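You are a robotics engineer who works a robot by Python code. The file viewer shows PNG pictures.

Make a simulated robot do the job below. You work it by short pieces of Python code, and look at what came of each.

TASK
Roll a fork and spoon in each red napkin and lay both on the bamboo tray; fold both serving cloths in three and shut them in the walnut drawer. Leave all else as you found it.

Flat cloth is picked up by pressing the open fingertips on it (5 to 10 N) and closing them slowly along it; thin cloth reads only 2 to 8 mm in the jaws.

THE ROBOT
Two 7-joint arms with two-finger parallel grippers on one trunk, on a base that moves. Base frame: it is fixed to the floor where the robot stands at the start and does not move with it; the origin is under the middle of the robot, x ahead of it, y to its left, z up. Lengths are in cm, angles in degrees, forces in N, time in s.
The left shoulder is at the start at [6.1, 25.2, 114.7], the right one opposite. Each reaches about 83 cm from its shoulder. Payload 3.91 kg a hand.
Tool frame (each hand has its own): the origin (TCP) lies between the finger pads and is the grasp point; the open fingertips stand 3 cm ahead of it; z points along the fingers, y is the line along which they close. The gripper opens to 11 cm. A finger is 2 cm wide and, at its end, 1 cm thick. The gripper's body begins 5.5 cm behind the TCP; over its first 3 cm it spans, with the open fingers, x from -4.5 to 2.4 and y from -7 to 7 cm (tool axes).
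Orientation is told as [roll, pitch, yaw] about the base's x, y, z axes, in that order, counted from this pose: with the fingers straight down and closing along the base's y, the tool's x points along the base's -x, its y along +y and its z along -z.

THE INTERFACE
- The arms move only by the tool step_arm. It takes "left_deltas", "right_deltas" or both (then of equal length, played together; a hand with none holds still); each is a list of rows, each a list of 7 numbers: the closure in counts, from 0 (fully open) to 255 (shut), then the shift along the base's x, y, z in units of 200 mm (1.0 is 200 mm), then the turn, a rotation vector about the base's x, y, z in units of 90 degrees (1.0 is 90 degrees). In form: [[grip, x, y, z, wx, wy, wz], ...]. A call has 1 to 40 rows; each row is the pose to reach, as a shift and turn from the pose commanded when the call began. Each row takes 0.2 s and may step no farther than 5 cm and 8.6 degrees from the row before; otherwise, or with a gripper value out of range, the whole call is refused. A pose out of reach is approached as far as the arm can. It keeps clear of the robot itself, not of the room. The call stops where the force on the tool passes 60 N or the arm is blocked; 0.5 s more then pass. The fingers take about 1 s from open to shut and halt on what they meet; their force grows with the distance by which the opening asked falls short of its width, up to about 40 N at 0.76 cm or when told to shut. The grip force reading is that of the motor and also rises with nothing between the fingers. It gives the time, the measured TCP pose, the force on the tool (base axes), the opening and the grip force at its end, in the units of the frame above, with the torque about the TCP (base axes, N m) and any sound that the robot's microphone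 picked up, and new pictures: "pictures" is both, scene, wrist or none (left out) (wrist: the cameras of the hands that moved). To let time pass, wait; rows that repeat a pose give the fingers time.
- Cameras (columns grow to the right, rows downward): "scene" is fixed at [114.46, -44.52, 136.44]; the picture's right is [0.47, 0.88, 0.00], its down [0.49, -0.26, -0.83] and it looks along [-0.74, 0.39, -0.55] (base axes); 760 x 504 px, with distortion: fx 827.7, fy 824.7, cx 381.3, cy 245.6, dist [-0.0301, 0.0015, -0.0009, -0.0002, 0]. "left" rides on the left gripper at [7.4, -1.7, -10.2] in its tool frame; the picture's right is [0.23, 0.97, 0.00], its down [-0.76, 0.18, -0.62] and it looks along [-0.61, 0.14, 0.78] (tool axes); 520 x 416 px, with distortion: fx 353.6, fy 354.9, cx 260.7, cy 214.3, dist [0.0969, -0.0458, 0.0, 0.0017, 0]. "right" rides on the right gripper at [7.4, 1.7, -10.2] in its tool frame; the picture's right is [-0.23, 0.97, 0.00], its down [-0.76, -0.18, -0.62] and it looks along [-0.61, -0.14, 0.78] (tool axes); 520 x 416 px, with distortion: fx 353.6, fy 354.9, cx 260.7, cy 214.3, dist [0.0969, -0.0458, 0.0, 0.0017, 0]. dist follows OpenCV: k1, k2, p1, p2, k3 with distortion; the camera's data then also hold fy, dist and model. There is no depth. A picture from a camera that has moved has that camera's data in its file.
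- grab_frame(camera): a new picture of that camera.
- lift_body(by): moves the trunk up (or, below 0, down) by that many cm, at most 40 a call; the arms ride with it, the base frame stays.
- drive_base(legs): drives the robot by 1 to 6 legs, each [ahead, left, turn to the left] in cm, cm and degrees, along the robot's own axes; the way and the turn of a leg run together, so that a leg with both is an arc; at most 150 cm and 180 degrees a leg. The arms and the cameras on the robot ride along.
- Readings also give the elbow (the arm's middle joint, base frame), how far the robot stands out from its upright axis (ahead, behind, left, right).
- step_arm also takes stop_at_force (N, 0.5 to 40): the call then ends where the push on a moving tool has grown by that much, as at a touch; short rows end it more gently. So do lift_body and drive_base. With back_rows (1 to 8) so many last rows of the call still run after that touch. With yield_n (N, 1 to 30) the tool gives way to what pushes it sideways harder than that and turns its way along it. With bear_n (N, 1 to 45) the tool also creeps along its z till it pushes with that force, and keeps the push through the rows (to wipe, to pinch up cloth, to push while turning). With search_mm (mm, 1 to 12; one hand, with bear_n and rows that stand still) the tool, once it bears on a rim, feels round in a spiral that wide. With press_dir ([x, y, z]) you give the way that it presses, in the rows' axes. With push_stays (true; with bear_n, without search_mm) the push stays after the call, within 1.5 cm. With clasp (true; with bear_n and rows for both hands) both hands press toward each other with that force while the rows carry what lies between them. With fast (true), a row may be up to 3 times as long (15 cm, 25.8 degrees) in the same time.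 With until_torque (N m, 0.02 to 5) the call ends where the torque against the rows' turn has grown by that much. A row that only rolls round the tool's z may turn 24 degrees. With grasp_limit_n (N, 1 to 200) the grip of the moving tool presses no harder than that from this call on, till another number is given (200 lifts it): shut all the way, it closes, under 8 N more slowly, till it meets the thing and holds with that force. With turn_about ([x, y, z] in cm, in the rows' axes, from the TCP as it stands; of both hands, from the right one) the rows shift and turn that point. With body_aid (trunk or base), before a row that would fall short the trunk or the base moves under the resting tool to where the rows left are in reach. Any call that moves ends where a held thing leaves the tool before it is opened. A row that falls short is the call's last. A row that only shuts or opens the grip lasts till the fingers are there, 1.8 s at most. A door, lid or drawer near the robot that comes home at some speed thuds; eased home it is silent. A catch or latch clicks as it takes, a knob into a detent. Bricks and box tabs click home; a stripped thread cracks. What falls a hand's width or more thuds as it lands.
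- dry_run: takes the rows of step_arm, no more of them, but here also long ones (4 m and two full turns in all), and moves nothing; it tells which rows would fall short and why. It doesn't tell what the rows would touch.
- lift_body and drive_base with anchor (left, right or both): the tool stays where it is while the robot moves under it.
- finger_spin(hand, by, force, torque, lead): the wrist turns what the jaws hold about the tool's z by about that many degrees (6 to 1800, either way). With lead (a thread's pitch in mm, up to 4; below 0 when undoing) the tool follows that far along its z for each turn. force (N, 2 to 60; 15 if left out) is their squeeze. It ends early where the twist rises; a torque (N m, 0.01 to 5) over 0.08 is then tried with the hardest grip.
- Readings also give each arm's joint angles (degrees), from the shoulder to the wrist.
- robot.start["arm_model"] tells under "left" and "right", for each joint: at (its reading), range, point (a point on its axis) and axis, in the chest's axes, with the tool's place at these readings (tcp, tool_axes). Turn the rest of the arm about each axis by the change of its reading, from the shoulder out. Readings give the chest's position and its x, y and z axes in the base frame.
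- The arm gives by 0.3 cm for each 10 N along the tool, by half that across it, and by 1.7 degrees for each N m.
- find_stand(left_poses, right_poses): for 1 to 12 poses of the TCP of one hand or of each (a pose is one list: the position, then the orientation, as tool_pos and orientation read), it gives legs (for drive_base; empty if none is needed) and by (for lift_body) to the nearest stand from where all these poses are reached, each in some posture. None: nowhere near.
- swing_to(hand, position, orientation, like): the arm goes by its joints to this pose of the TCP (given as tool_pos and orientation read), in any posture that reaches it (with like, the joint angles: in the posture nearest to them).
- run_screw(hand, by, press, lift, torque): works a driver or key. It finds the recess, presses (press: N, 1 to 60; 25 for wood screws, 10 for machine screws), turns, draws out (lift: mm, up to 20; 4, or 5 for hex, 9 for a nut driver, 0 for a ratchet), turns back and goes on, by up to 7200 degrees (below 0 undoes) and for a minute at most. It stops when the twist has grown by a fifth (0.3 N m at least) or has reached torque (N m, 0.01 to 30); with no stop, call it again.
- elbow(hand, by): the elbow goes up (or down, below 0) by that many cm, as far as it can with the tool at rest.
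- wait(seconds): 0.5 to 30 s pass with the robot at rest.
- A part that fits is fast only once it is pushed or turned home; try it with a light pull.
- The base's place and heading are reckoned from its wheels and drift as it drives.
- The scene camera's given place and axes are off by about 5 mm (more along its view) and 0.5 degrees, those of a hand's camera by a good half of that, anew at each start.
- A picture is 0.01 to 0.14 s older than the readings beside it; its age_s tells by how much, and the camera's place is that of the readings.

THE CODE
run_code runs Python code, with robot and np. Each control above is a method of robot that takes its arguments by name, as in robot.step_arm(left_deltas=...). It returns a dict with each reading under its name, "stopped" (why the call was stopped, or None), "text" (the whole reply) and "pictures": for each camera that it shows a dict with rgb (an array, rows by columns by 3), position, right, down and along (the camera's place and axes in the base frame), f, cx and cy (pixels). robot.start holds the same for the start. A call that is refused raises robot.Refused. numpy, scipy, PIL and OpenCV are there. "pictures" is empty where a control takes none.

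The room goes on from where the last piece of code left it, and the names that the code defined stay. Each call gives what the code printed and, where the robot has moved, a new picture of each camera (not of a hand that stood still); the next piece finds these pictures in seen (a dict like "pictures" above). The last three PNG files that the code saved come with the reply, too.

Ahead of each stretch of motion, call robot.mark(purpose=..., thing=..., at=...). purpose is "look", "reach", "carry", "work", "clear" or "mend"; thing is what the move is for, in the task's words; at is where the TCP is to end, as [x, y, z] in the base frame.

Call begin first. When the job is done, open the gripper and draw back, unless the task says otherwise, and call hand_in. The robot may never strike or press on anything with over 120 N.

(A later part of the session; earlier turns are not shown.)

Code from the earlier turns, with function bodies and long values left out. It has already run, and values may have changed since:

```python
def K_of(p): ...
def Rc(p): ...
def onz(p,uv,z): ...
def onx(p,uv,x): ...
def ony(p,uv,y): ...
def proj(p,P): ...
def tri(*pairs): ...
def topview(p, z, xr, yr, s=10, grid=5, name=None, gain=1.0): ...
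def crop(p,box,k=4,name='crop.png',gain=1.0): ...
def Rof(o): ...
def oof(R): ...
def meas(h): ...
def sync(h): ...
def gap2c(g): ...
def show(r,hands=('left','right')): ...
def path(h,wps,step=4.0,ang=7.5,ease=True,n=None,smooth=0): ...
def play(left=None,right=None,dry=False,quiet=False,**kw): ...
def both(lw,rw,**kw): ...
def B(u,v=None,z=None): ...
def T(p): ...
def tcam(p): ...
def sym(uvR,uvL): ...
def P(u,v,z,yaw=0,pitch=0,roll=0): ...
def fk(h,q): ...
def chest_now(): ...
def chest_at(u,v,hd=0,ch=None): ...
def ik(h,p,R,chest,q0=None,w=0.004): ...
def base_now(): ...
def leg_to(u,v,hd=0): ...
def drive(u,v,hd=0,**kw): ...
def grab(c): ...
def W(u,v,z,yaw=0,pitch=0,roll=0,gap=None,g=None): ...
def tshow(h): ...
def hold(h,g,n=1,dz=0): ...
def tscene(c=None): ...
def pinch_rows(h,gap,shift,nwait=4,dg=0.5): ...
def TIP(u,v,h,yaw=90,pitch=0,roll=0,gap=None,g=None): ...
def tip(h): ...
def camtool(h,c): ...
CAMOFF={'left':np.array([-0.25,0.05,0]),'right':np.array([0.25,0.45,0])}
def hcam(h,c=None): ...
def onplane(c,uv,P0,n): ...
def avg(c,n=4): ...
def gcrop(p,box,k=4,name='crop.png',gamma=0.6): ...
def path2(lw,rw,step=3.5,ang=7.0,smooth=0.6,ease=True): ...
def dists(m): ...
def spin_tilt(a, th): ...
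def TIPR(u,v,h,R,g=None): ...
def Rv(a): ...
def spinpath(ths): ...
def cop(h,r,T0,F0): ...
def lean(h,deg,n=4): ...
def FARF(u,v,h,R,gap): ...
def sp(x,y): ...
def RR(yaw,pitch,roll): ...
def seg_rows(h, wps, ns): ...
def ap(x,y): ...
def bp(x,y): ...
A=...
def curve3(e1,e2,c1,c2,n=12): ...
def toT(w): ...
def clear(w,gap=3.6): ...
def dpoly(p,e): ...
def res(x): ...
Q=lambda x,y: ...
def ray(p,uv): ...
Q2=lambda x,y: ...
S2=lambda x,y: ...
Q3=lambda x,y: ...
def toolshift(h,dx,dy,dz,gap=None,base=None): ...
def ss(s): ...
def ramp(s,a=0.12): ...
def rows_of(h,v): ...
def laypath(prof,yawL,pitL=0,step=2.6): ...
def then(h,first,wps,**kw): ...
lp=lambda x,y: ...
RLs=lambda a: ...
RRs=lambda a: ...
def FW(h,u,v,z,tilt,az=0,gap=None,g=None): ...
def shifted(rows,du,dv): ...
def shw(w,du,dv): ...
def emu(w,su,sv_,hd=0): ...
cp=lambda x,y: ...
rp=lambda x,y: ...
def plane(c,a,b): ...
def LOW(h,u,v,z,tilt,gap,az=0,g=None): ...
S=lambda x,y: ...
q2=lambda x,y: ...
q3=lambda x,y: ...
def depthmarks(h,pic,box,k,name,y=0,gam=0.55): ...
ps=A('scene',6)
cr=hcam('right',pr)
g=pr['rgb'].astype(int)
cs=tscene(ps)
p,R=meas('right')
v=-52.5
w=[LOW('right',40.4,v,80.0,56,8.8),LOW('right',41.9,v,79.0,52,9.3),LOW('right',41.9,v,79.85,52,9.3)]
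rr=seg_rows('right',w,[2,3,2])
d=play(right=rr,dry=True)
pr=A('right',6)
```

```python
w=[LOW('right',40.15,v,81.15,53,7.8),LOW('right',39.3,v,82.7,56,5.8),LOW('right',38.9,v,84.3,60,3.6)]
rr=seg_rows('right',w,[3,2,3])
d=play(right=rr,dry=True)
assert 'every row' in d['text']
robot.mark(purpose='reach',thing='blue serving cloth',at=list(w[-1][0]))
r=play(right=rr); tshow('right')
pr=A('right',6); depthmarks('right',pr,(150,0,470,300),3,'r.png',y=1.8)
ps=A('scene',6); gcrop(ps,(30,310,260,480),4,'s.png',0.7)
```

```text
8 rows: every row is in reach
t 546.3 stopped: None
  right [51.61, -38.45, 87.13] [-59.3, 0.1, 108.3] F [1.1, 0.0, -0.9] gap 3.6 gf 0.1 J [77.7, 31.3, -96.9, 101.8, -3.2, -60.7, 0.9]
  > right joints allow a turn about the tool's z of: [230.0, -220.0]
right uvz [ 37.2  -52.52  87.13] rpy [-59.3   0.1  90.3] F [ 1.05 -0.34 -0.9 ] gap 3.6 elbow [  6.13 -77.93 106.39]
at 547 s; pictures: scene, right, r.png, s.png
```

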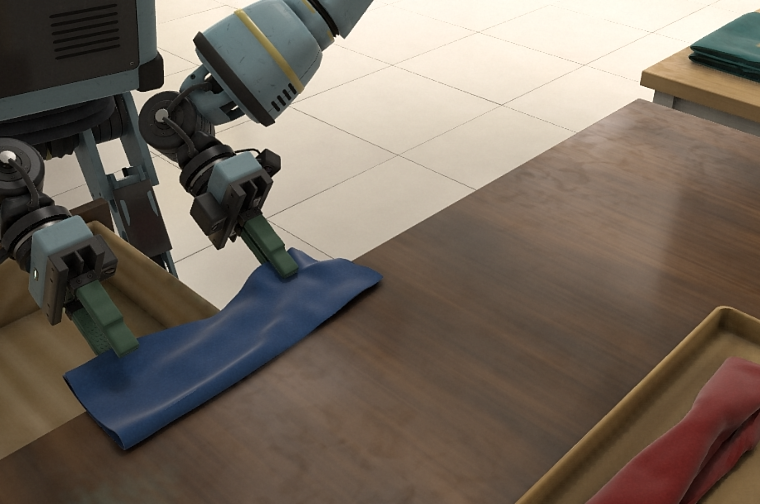

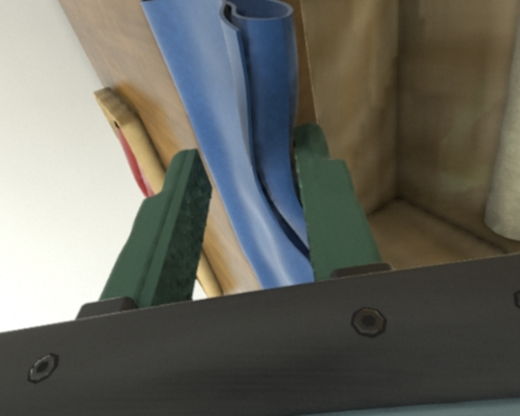

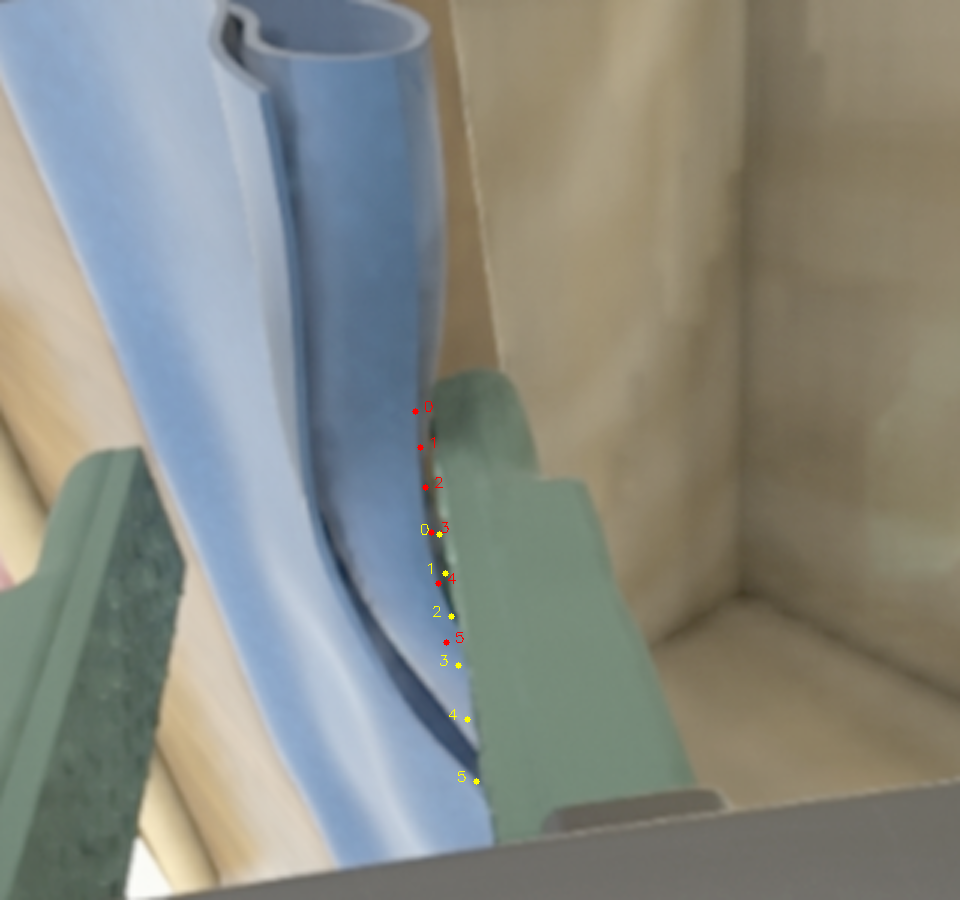

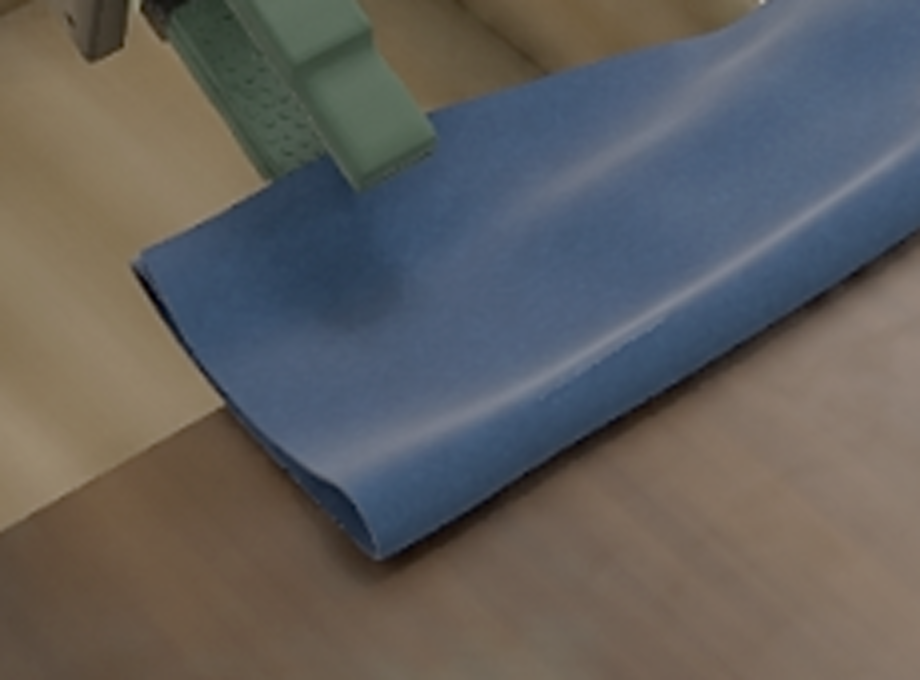

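```python
cr=hcam('right',pr); cs=tscene(ps)
print(tri((cs,(30+143/4,310+255/4)),(cr,(150+268/3,90/3))))
for q in [(30+275/4,310+180/4),(30+325/4,310+158/4),(30+430/4,310+113/4)]:
    print([onz(cs,q,z).round(2) for z in(85.5,86,86.5,87)])
for q in [(150+300/3,400/3),(150+310/3,500/3),(150+340/3,580/3)]:
    print([onz(cr,q,z).round(2) for z in(85.5,86,86.5,87)])
p,R=meas('right')
for y in(1.8,-1.8):
    for x in (1,-1): print(T(p+R@np.array([x,y,3])).round(2),(proj(cs,T(p+R@np.array([x,y,3])))[0]-[30,310])*4)
```

```text
(array([ 37.41, -57.84,  85.84]), [0.21, 0.21])
[array([ 36.76, -54.03,  85.5 ]), array([ 37.34, -54.26,  86.  ]), array([ 37.92, -54.49,  86.5 ]), array([ 38.5 , -54.72,  87.  ])]
[array([ 36.9, -52.8,  85.5]), array([ 37.48, -53.04,  86.  ]), array([ 38.06, -53.28,  86.5 ]), array([ 38.64, -53.52,  87.  ])]
[array([ 37.24, -50.17,  85.5 ]), array([ 37.81, -50.43,  86.  ]), array([ 38.39, -50.7 ,  86.5 ]), array([ 38.97, -50.97,  87.  ])]
[array([ 39.18, -54.22,  85.5 ]), array([ 38.  , -54.81,  86.  ]), array([ 36.81, -55.41,  86.5 ]), array([ 35.63, -56.01,  87.  ])]
[array([ 39.77, -52.45,  85.5 ]), array([ 38.52, -53.22,  86.  ]), array([ 37.28, -54.  ,  86.5 ]), array([ 36.04, -54.77,  87.  ])]
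[array([ 39.46, -51.17,  85.5 ]), array([ 38.25, -52.07,  86.  ]), array([ 37.04, -52.97,  86.5 ]), array([ 35.83, -53.87,  87.  ])]
[ 38.87 -53.51  84.05] [353.76 258.37]
[ 38.86 -51.51  84.05] [428.06 217.17]
[ 40.71 -53.5   87.15] [373.23 194.83]
[ 40.7  -51.5   87.14] [450.01 153.07]
at 547 s; pictures: none, as the robot has not moved
```

```python
w=[LOW('right',39.05,v,84.5,60,2.6),LOW('right',39.2,v,84.7,60,1.7),LOW('right',39.35,v,84.85,60,0.9),LOW('right',39.4,v,84.9,60,0.4,g=255)]
w+=[w[-1]]*2
robot.mark(purpose='reach',thing='blue serving cloth',at=list(w[-1][0]))
r=play(right=w); tshow('left'); tshow('right')
pr=A('right',6); depthmarks('right',pr,(150,0,400,300),3,'r.png')
ps=A('scene',6); gcrop(ps,(30,210,410,480),3,'s.png',0.7)
```

```text
t 548.0 stopped: None
  right [51.26, -38.53, 86.34] [-59.4, 0.1, 108.3] F [0.6, -0.3, 0.2] gap 0.29 gf 39.7 J [76.6, 31.2, -97.0, 101.5, -4.7, -60.6, 1.6]
  > right joints allow a turn about the tool's z of: [230.0, -220.0]
left uvz [ 36.01 -32.29  86.17] rpy [ 59.7   0.  -89.9] F [-0.38  0.12  0.2 ] gap 0.29 elbow [ 25.93  -7.58 113.2 ]
right uvz [ 36.84 -52.48  86.34] rpy [-59.4   0.1  90.3] F [ 0.48 -0.47  0.2 ] gap 0.29 elbow [  5.92 -77.83 105.9 ]
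at 548 s; pictures: scene, right, r.png, s.png
```

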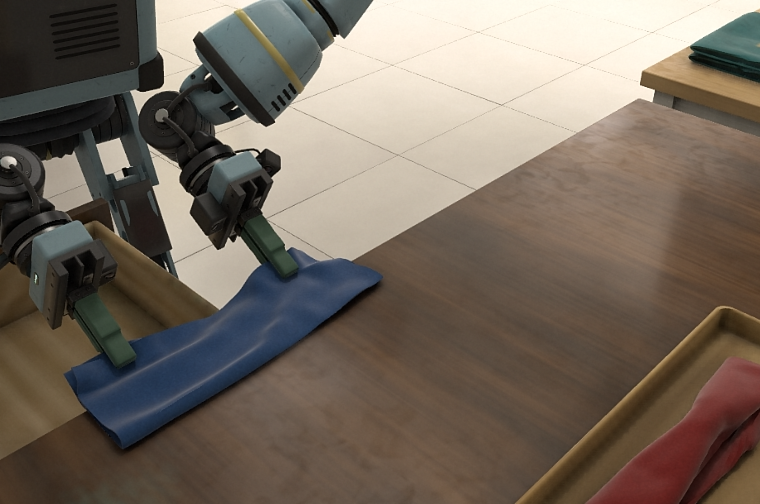

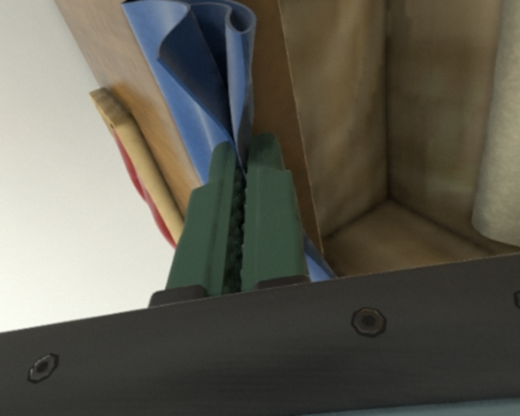

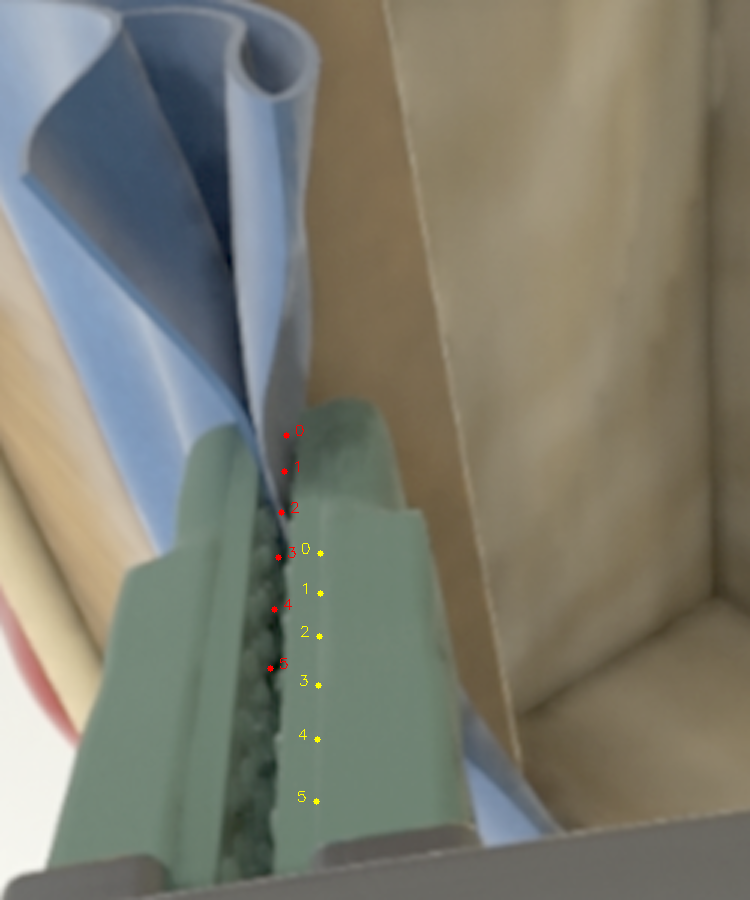

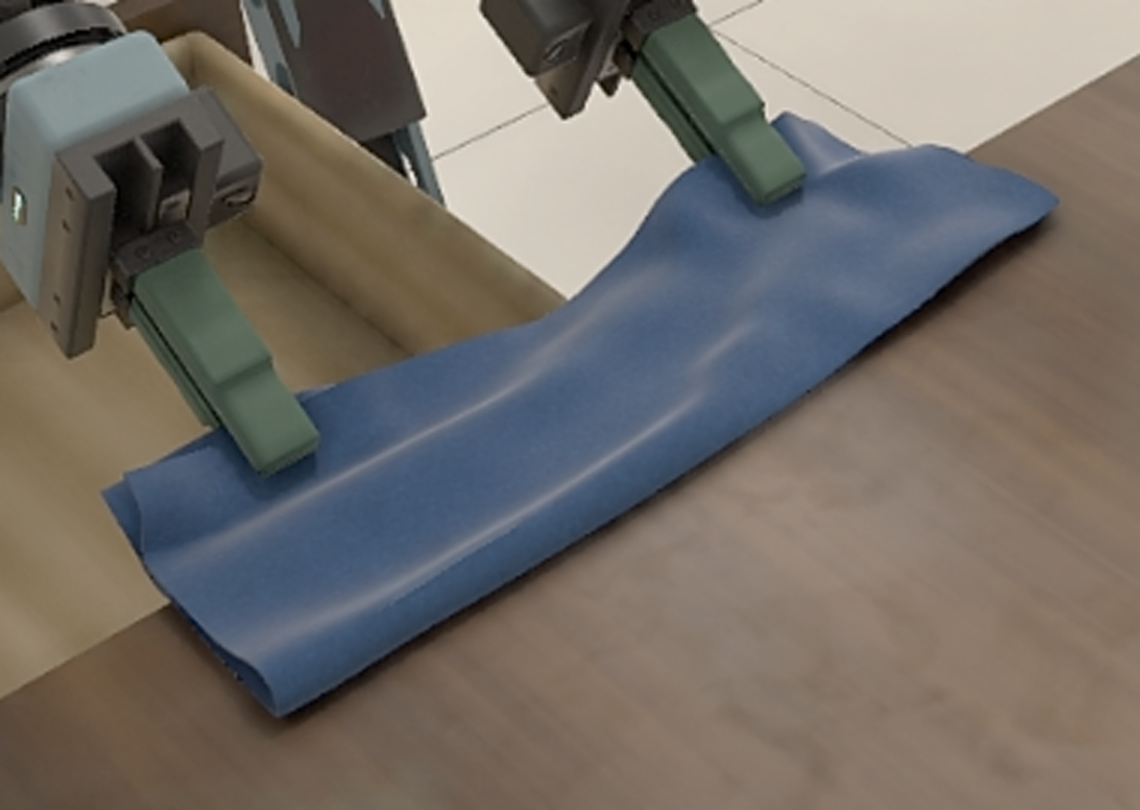

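```python
prof=[(41.0,88.5,52,0),(42.0,93.0,32,-1),(41.0,96.5,16,-5),(34,96.5,12,-14),(28.5,90,12,-17.2),(27,83,12,-17.2)]
def pair(prof,vl=-32.3,vr=-52.5,du=None):
    lw=[];rw=[]
    for i,(u,z,t,dv) in enumerate(prof):
        e=0 if du is None else du[i]
        lw.append(FW('left',u-e,vl+dv,z,t,g=255)); rw.append(FW('right',u+e,vr+dv,z,t,g=255))
    return lw,rw
lw,rw=pair(prof,du=[0.3,0.1,0,0,0,0])
m=path2(lw,rw,step=2.6,ang=6.0,smooth=0.8); print(dists(m))
d=play(**m,dry=True)
lw2,rw2=pair(prof+[(24.5,78.0,12,-17.2),(20.8,75.0,12,-17.2),(17.5,71.8,12,-17.2)])
d2=play(**path2(lw2,rw2,step=3.5,ang=7),dry=True)
```

```text
[20.2 20.2 20.2 20.2 20.2 20.2 20.2 20.2 20.2 20.2 20.2 20.2 20.2 20.2
 20.2 20.2 20.2 20.2 20.2 20.2 20.2]
21 rows: every row is in reach
21 rows: every row is in reach
at 548 s; pictures: scene
```

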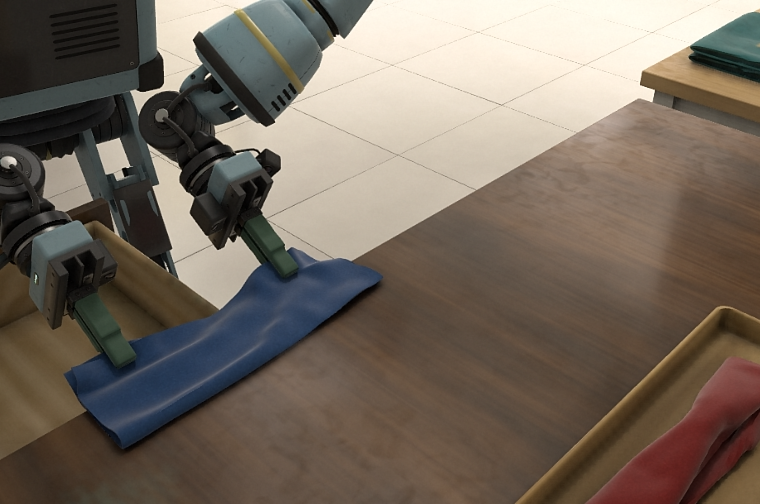

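```python
prof[-1]=(26.3,83,12,-17.2); prof[-2]=(28,90,12,-17.2)
lw,rw=pair(prof,du=[0.3,0.1,0,0,0,0])
m=path2(lw,rw,step=2.6,ang=6.0,smooth=0.8)
robot.mark(purpose='carry',thing='blue serving cloth',at=list(rw[-1][0]))
r=play(**m); tshow('left'); tshow('right')
ps=A('scene',6); gcrop(ps,(0,200,300,480),3,'s.png',0.7)
pl=A('left',5);pr=A('right',5); gcrop(pl,(0,0,520,416),2,'l.png',0.7); gcrop(pr,(0,0,520,416),2,'r.png',0.7)
```

```text
t 552.6 stopped: None
  left [39.73, -39.14, 85.74] [11.7, 0.2, -72.0] F [-0.2, 0.3, 0.1] gap 0.29 gf 36.5 J [98.6, -4.7, -110.3, 82.0, 71.6, -72.4, 14.7]
  right [45.95, -58.42, 85.65] [-11.7, -0.1, 108.4] F [0.3, 0.2, 0.0] gap 0.29 gf 40.0 J [88.3, 55.1, -95.5, 106.2, 64.3, -64.5, -44.4]
  > left joints allow a turn about the tool's z of: [190.0, -190.0]
  > right joints allow a turn about the tool's z of: [290.0, -130.0]
left uvz [ 25.69 -49.5   85.74] rpy [ 11.7   0.2 -90. ] F [-0.1   0.35  0.1 ] gap 0.29 elbow [ 24.26 -20.81 115.37]
right uvz [ 25.65 -69.76  85.65] rpy [-11.7  -0.1  90.4] F [0.35 0.1  0.  ] gap 0.29 elbow [ -1.49 -87.51 114.1 ]
at 553 s; pictures: scene, right, left, s.png, l.png, r.png
```

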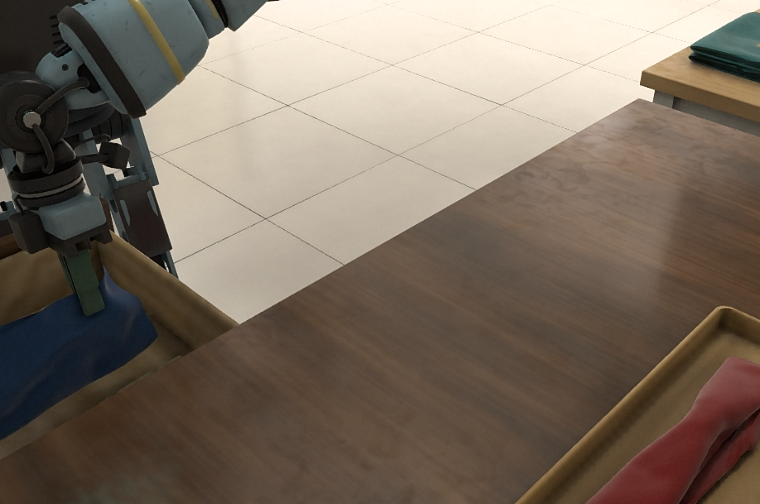

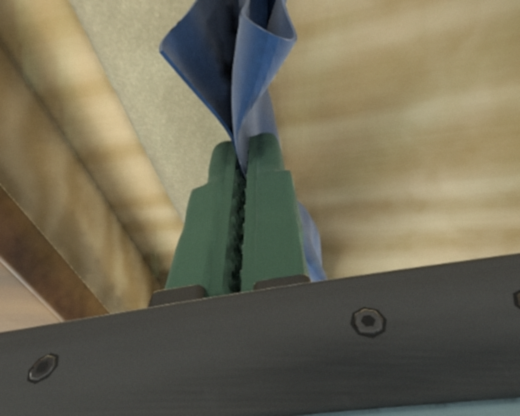

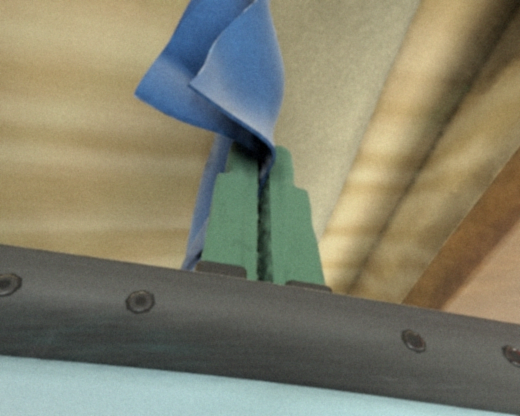

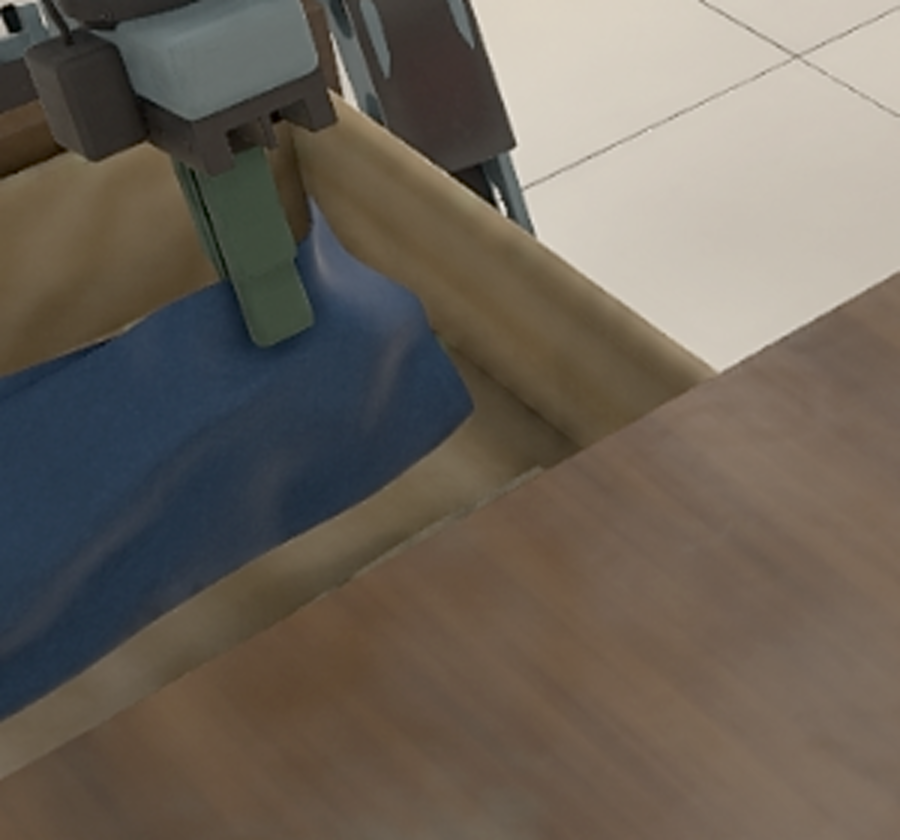

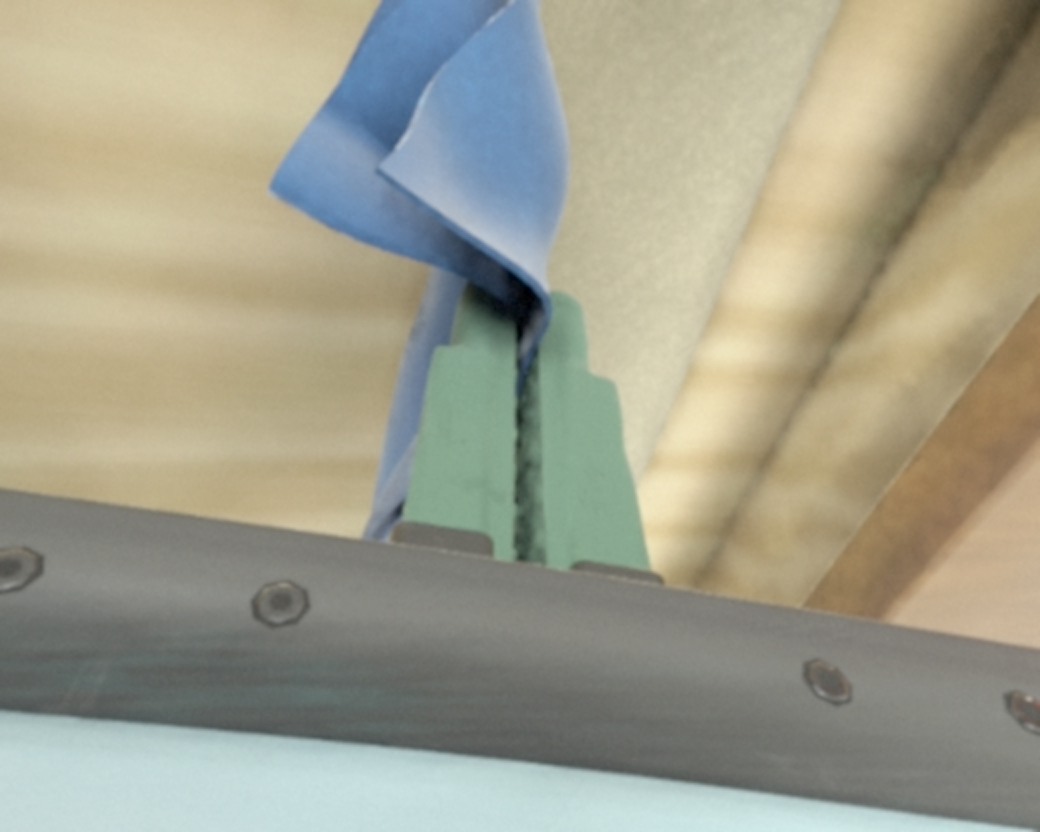

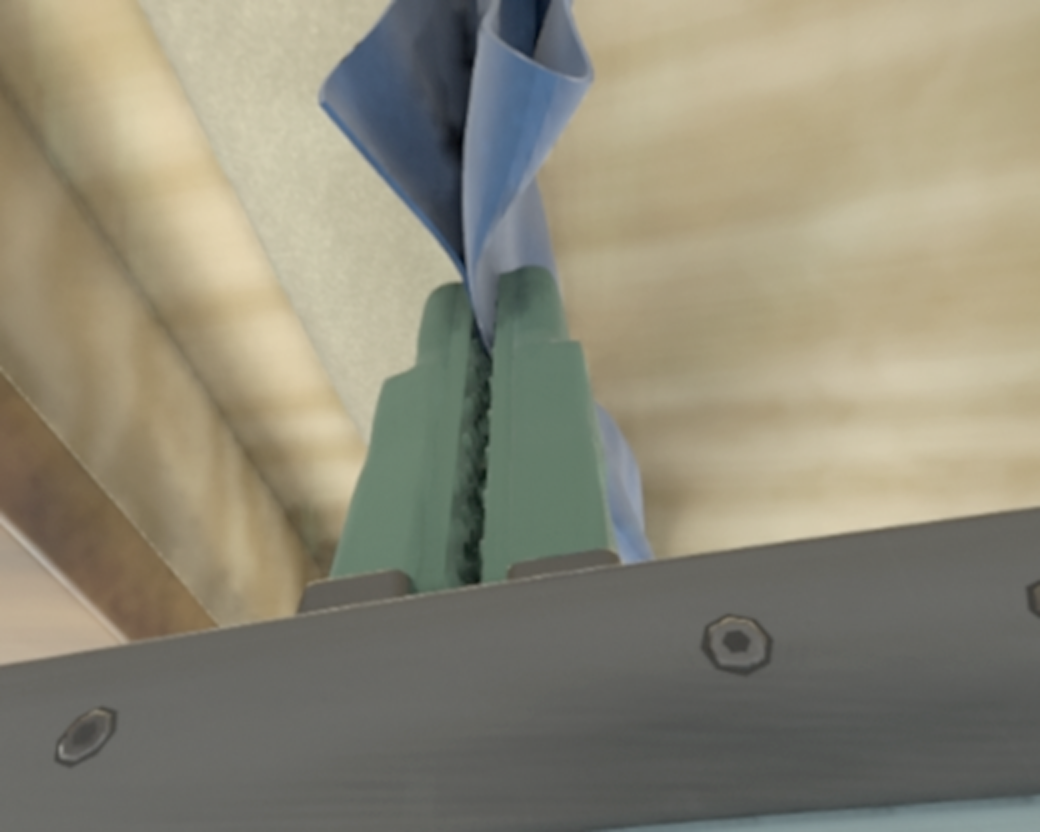

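```python
prof2=[(25.9,79.6,12,-17.2),(23.8,76.8,13,-17.2),(20.7,74.1,14,-17.2),(17.2,71.9,15,-17.2)]
lw,rw=pair(prof2)
m=path2(lw,rw,step=1.6,ang=6.0,smooth=0.6)
d=play(**m,dry=True); assert 'every row' in d['text']
robot.mark(purpose='carry',thing='blue serving cloth',at=list(rw[-1][0]))
r=play(**m); tshow('left'); tshow('right')
ps=A('scene',6); gcrop(ps,(0,200,300,480),3,'s.png',0.7)
pl=A('left',5);pr=A('right',5); gcrop(pl,(0,0,520,416),2,'l.png',0.7); gcrop(pr,(0,0,520,416),2,'r.png',0.7)
```

```text
12 rows: every row is in reach
t 555.5 stopped: None
  left [30.97, -41.99, 74.61] [14.6, 0.0, -71.9] F [0.5, 0.6, 2.1] gap 0.29 gf 36.5 J [83.4, -10.8, -118.2, 80.7, 54.2, -71.5, 29.1]
  right [37.13, -61.19, 74.56] [-14.5, 0.0, 108.1] F [0.9, 0.4, 1.5] gap 0.29 gf 39.3 J [72.9, 59.6, -101.7, 110.5, 40.6, -51.5, -30.7]
  > left joints allow a turn about the tool's z of: [90.0, -180.0]
  > right joints allow a turn about the tool's z of: [280.0, -170.0]
left uvz [ 16.48 -49.51  74.61] rpy [ 14.6   0.  -89.9] F [0.66 0.42 2.1 ] gap 0.29 elbow [ 20.17 -23.38 107.01]
right uvz [ 16.4  -69.67  74.56] rpy [-14.5   0.   90.1] F [0.98 0.1  1.5 ] gap 0.29 elbow [ -6.35 -88.13 109.89]
at 556 s; pictures: scene, right, left, s.png, l.png, r.png
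```

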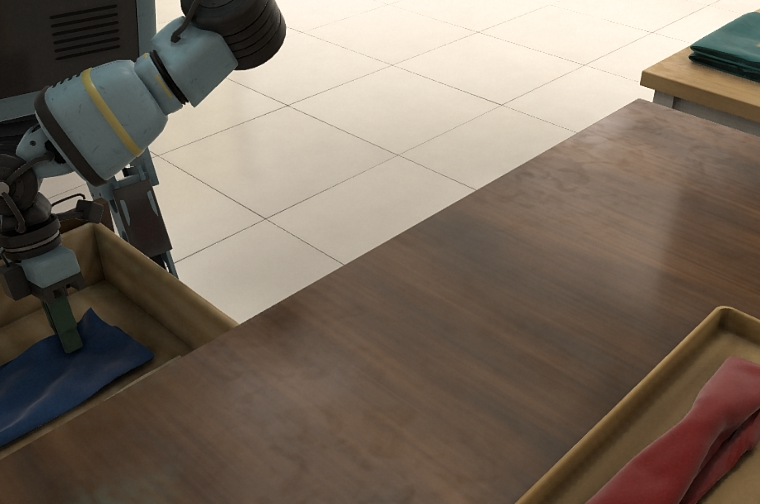

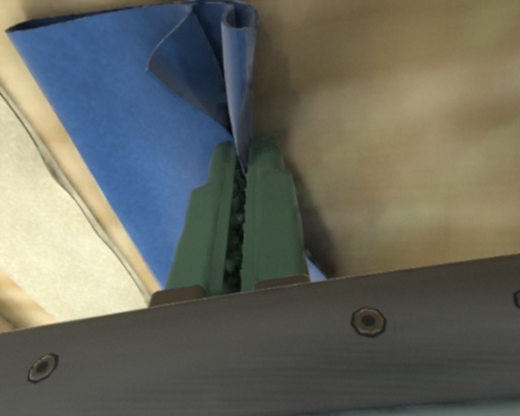

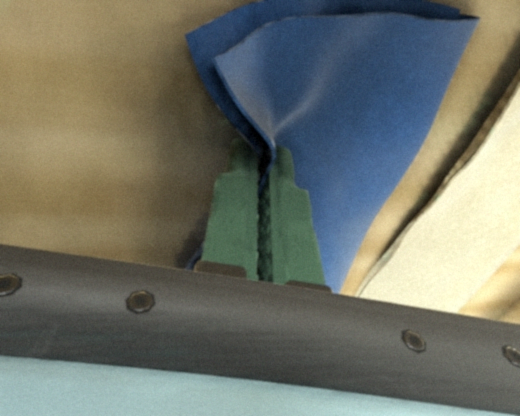

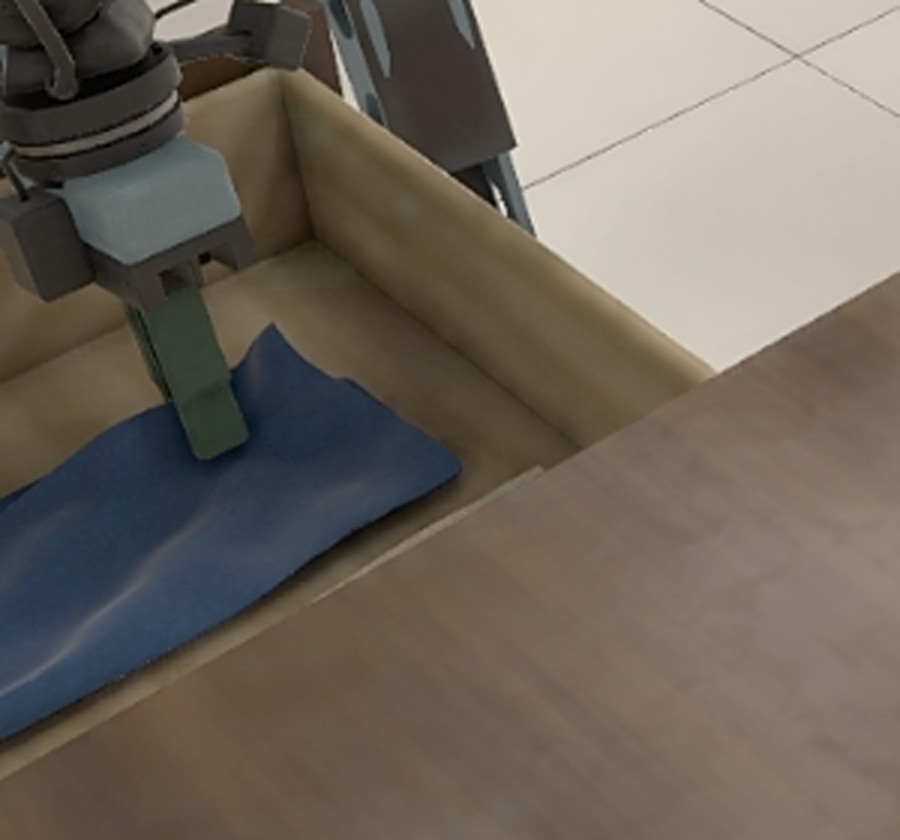

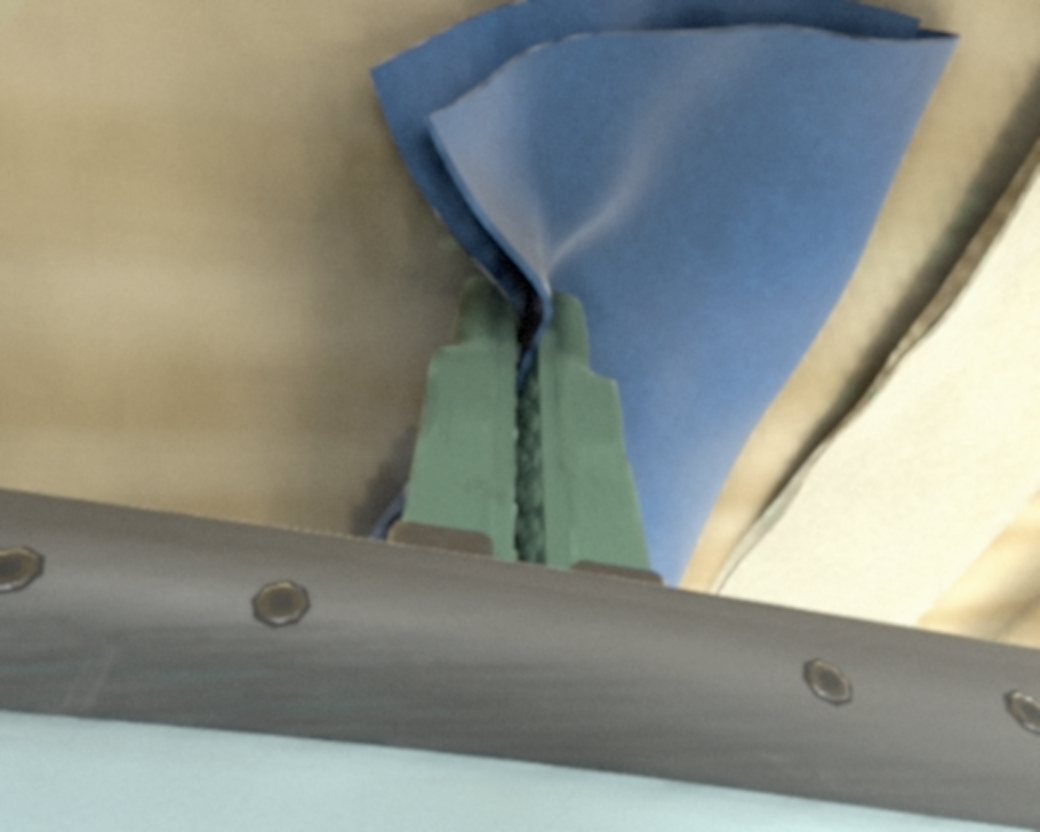

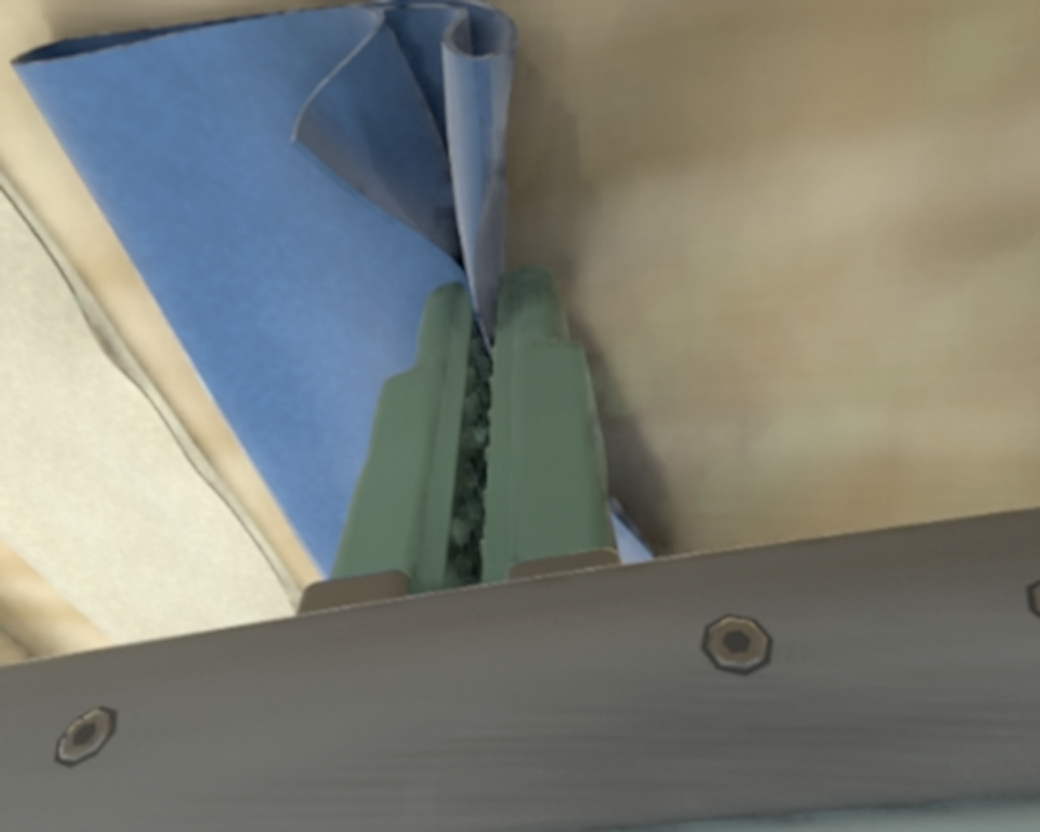

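```python
seq=[(16.6,71.95,12,1.6),(15.8,72.05,8,3.0),(15.0,72.15,4,3.4),(14.4,72.35,2,3.4)]
lw=[FW('left',u,-49.5,z,t,gap=g) for u,z,t,g in seq]; rw=[FW('right',u,-69.7,z,t,gap=g) for u,z,t,g in seq]
m=dict(left=seg_rows('left',lw,[2,2,1,2]),right=seg_rows('right',rw,[2,2,1,2]))
d=play(**m,dry=True); assert 'every row' in d['text']
robot.mark(purpose='clear',thing='blue serving cloth',at=list(rw[-1][0]))
r=play(**m); tshow('left'); tshow('right')
ps=A('scene',6); gcrop(ps,(0,200,300,480),3,'s.png',0.7)
pl=A('left',5);pr=A('right',5); gcrop(pl,(0,0,520,416),2,'l.png',0.7); gcrop(pr,(0,0,520,416),2,'r.png',0.7)
```

```text
7 rows: every row is in reach
t 557.8 stopped: None
  left [28.92, -42.67, 75.14] [1.5, 0.2, -72.0] F [-0.1, 0.4, -0.2] gap 3.39 gf 0.1 J [81.9, -8.1, -112.7, 80.1, 65.2, -69.5, 19.6]
  right [35.19, -61.86, 75.02] [-1.3, 0.0, 107.9] F [0.0, 0.2, -0.1] gap 3.39 gf 0.0 J [76.6, 57.8, -102.5, 108.5, 57.5, -59.7, -39.7]
  > left joints allow a turn about the tool's z of: [190.0, -180.0]
  > right joints allow a turn about the tool's z of: [220.0, -150.0]
left uvz [ 14.32 -49.52  75.14] rpy [  1.5   0.2 -90. ] F [ 0.03  0.41 -0.2 ] gap 3.39 elbow [ 20.48 -22.01 106.31]
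right uvz [ 14.35 -69.71  75.02] rpy [-1.3  0.  89.9] F [ 0.06  0.19 -0.1 ] gap 3.39 elbow [ -4.9  -87.89 110.5 ]
at 558 s; pictures: scene, right, left, s.png, l.png, r.png
```

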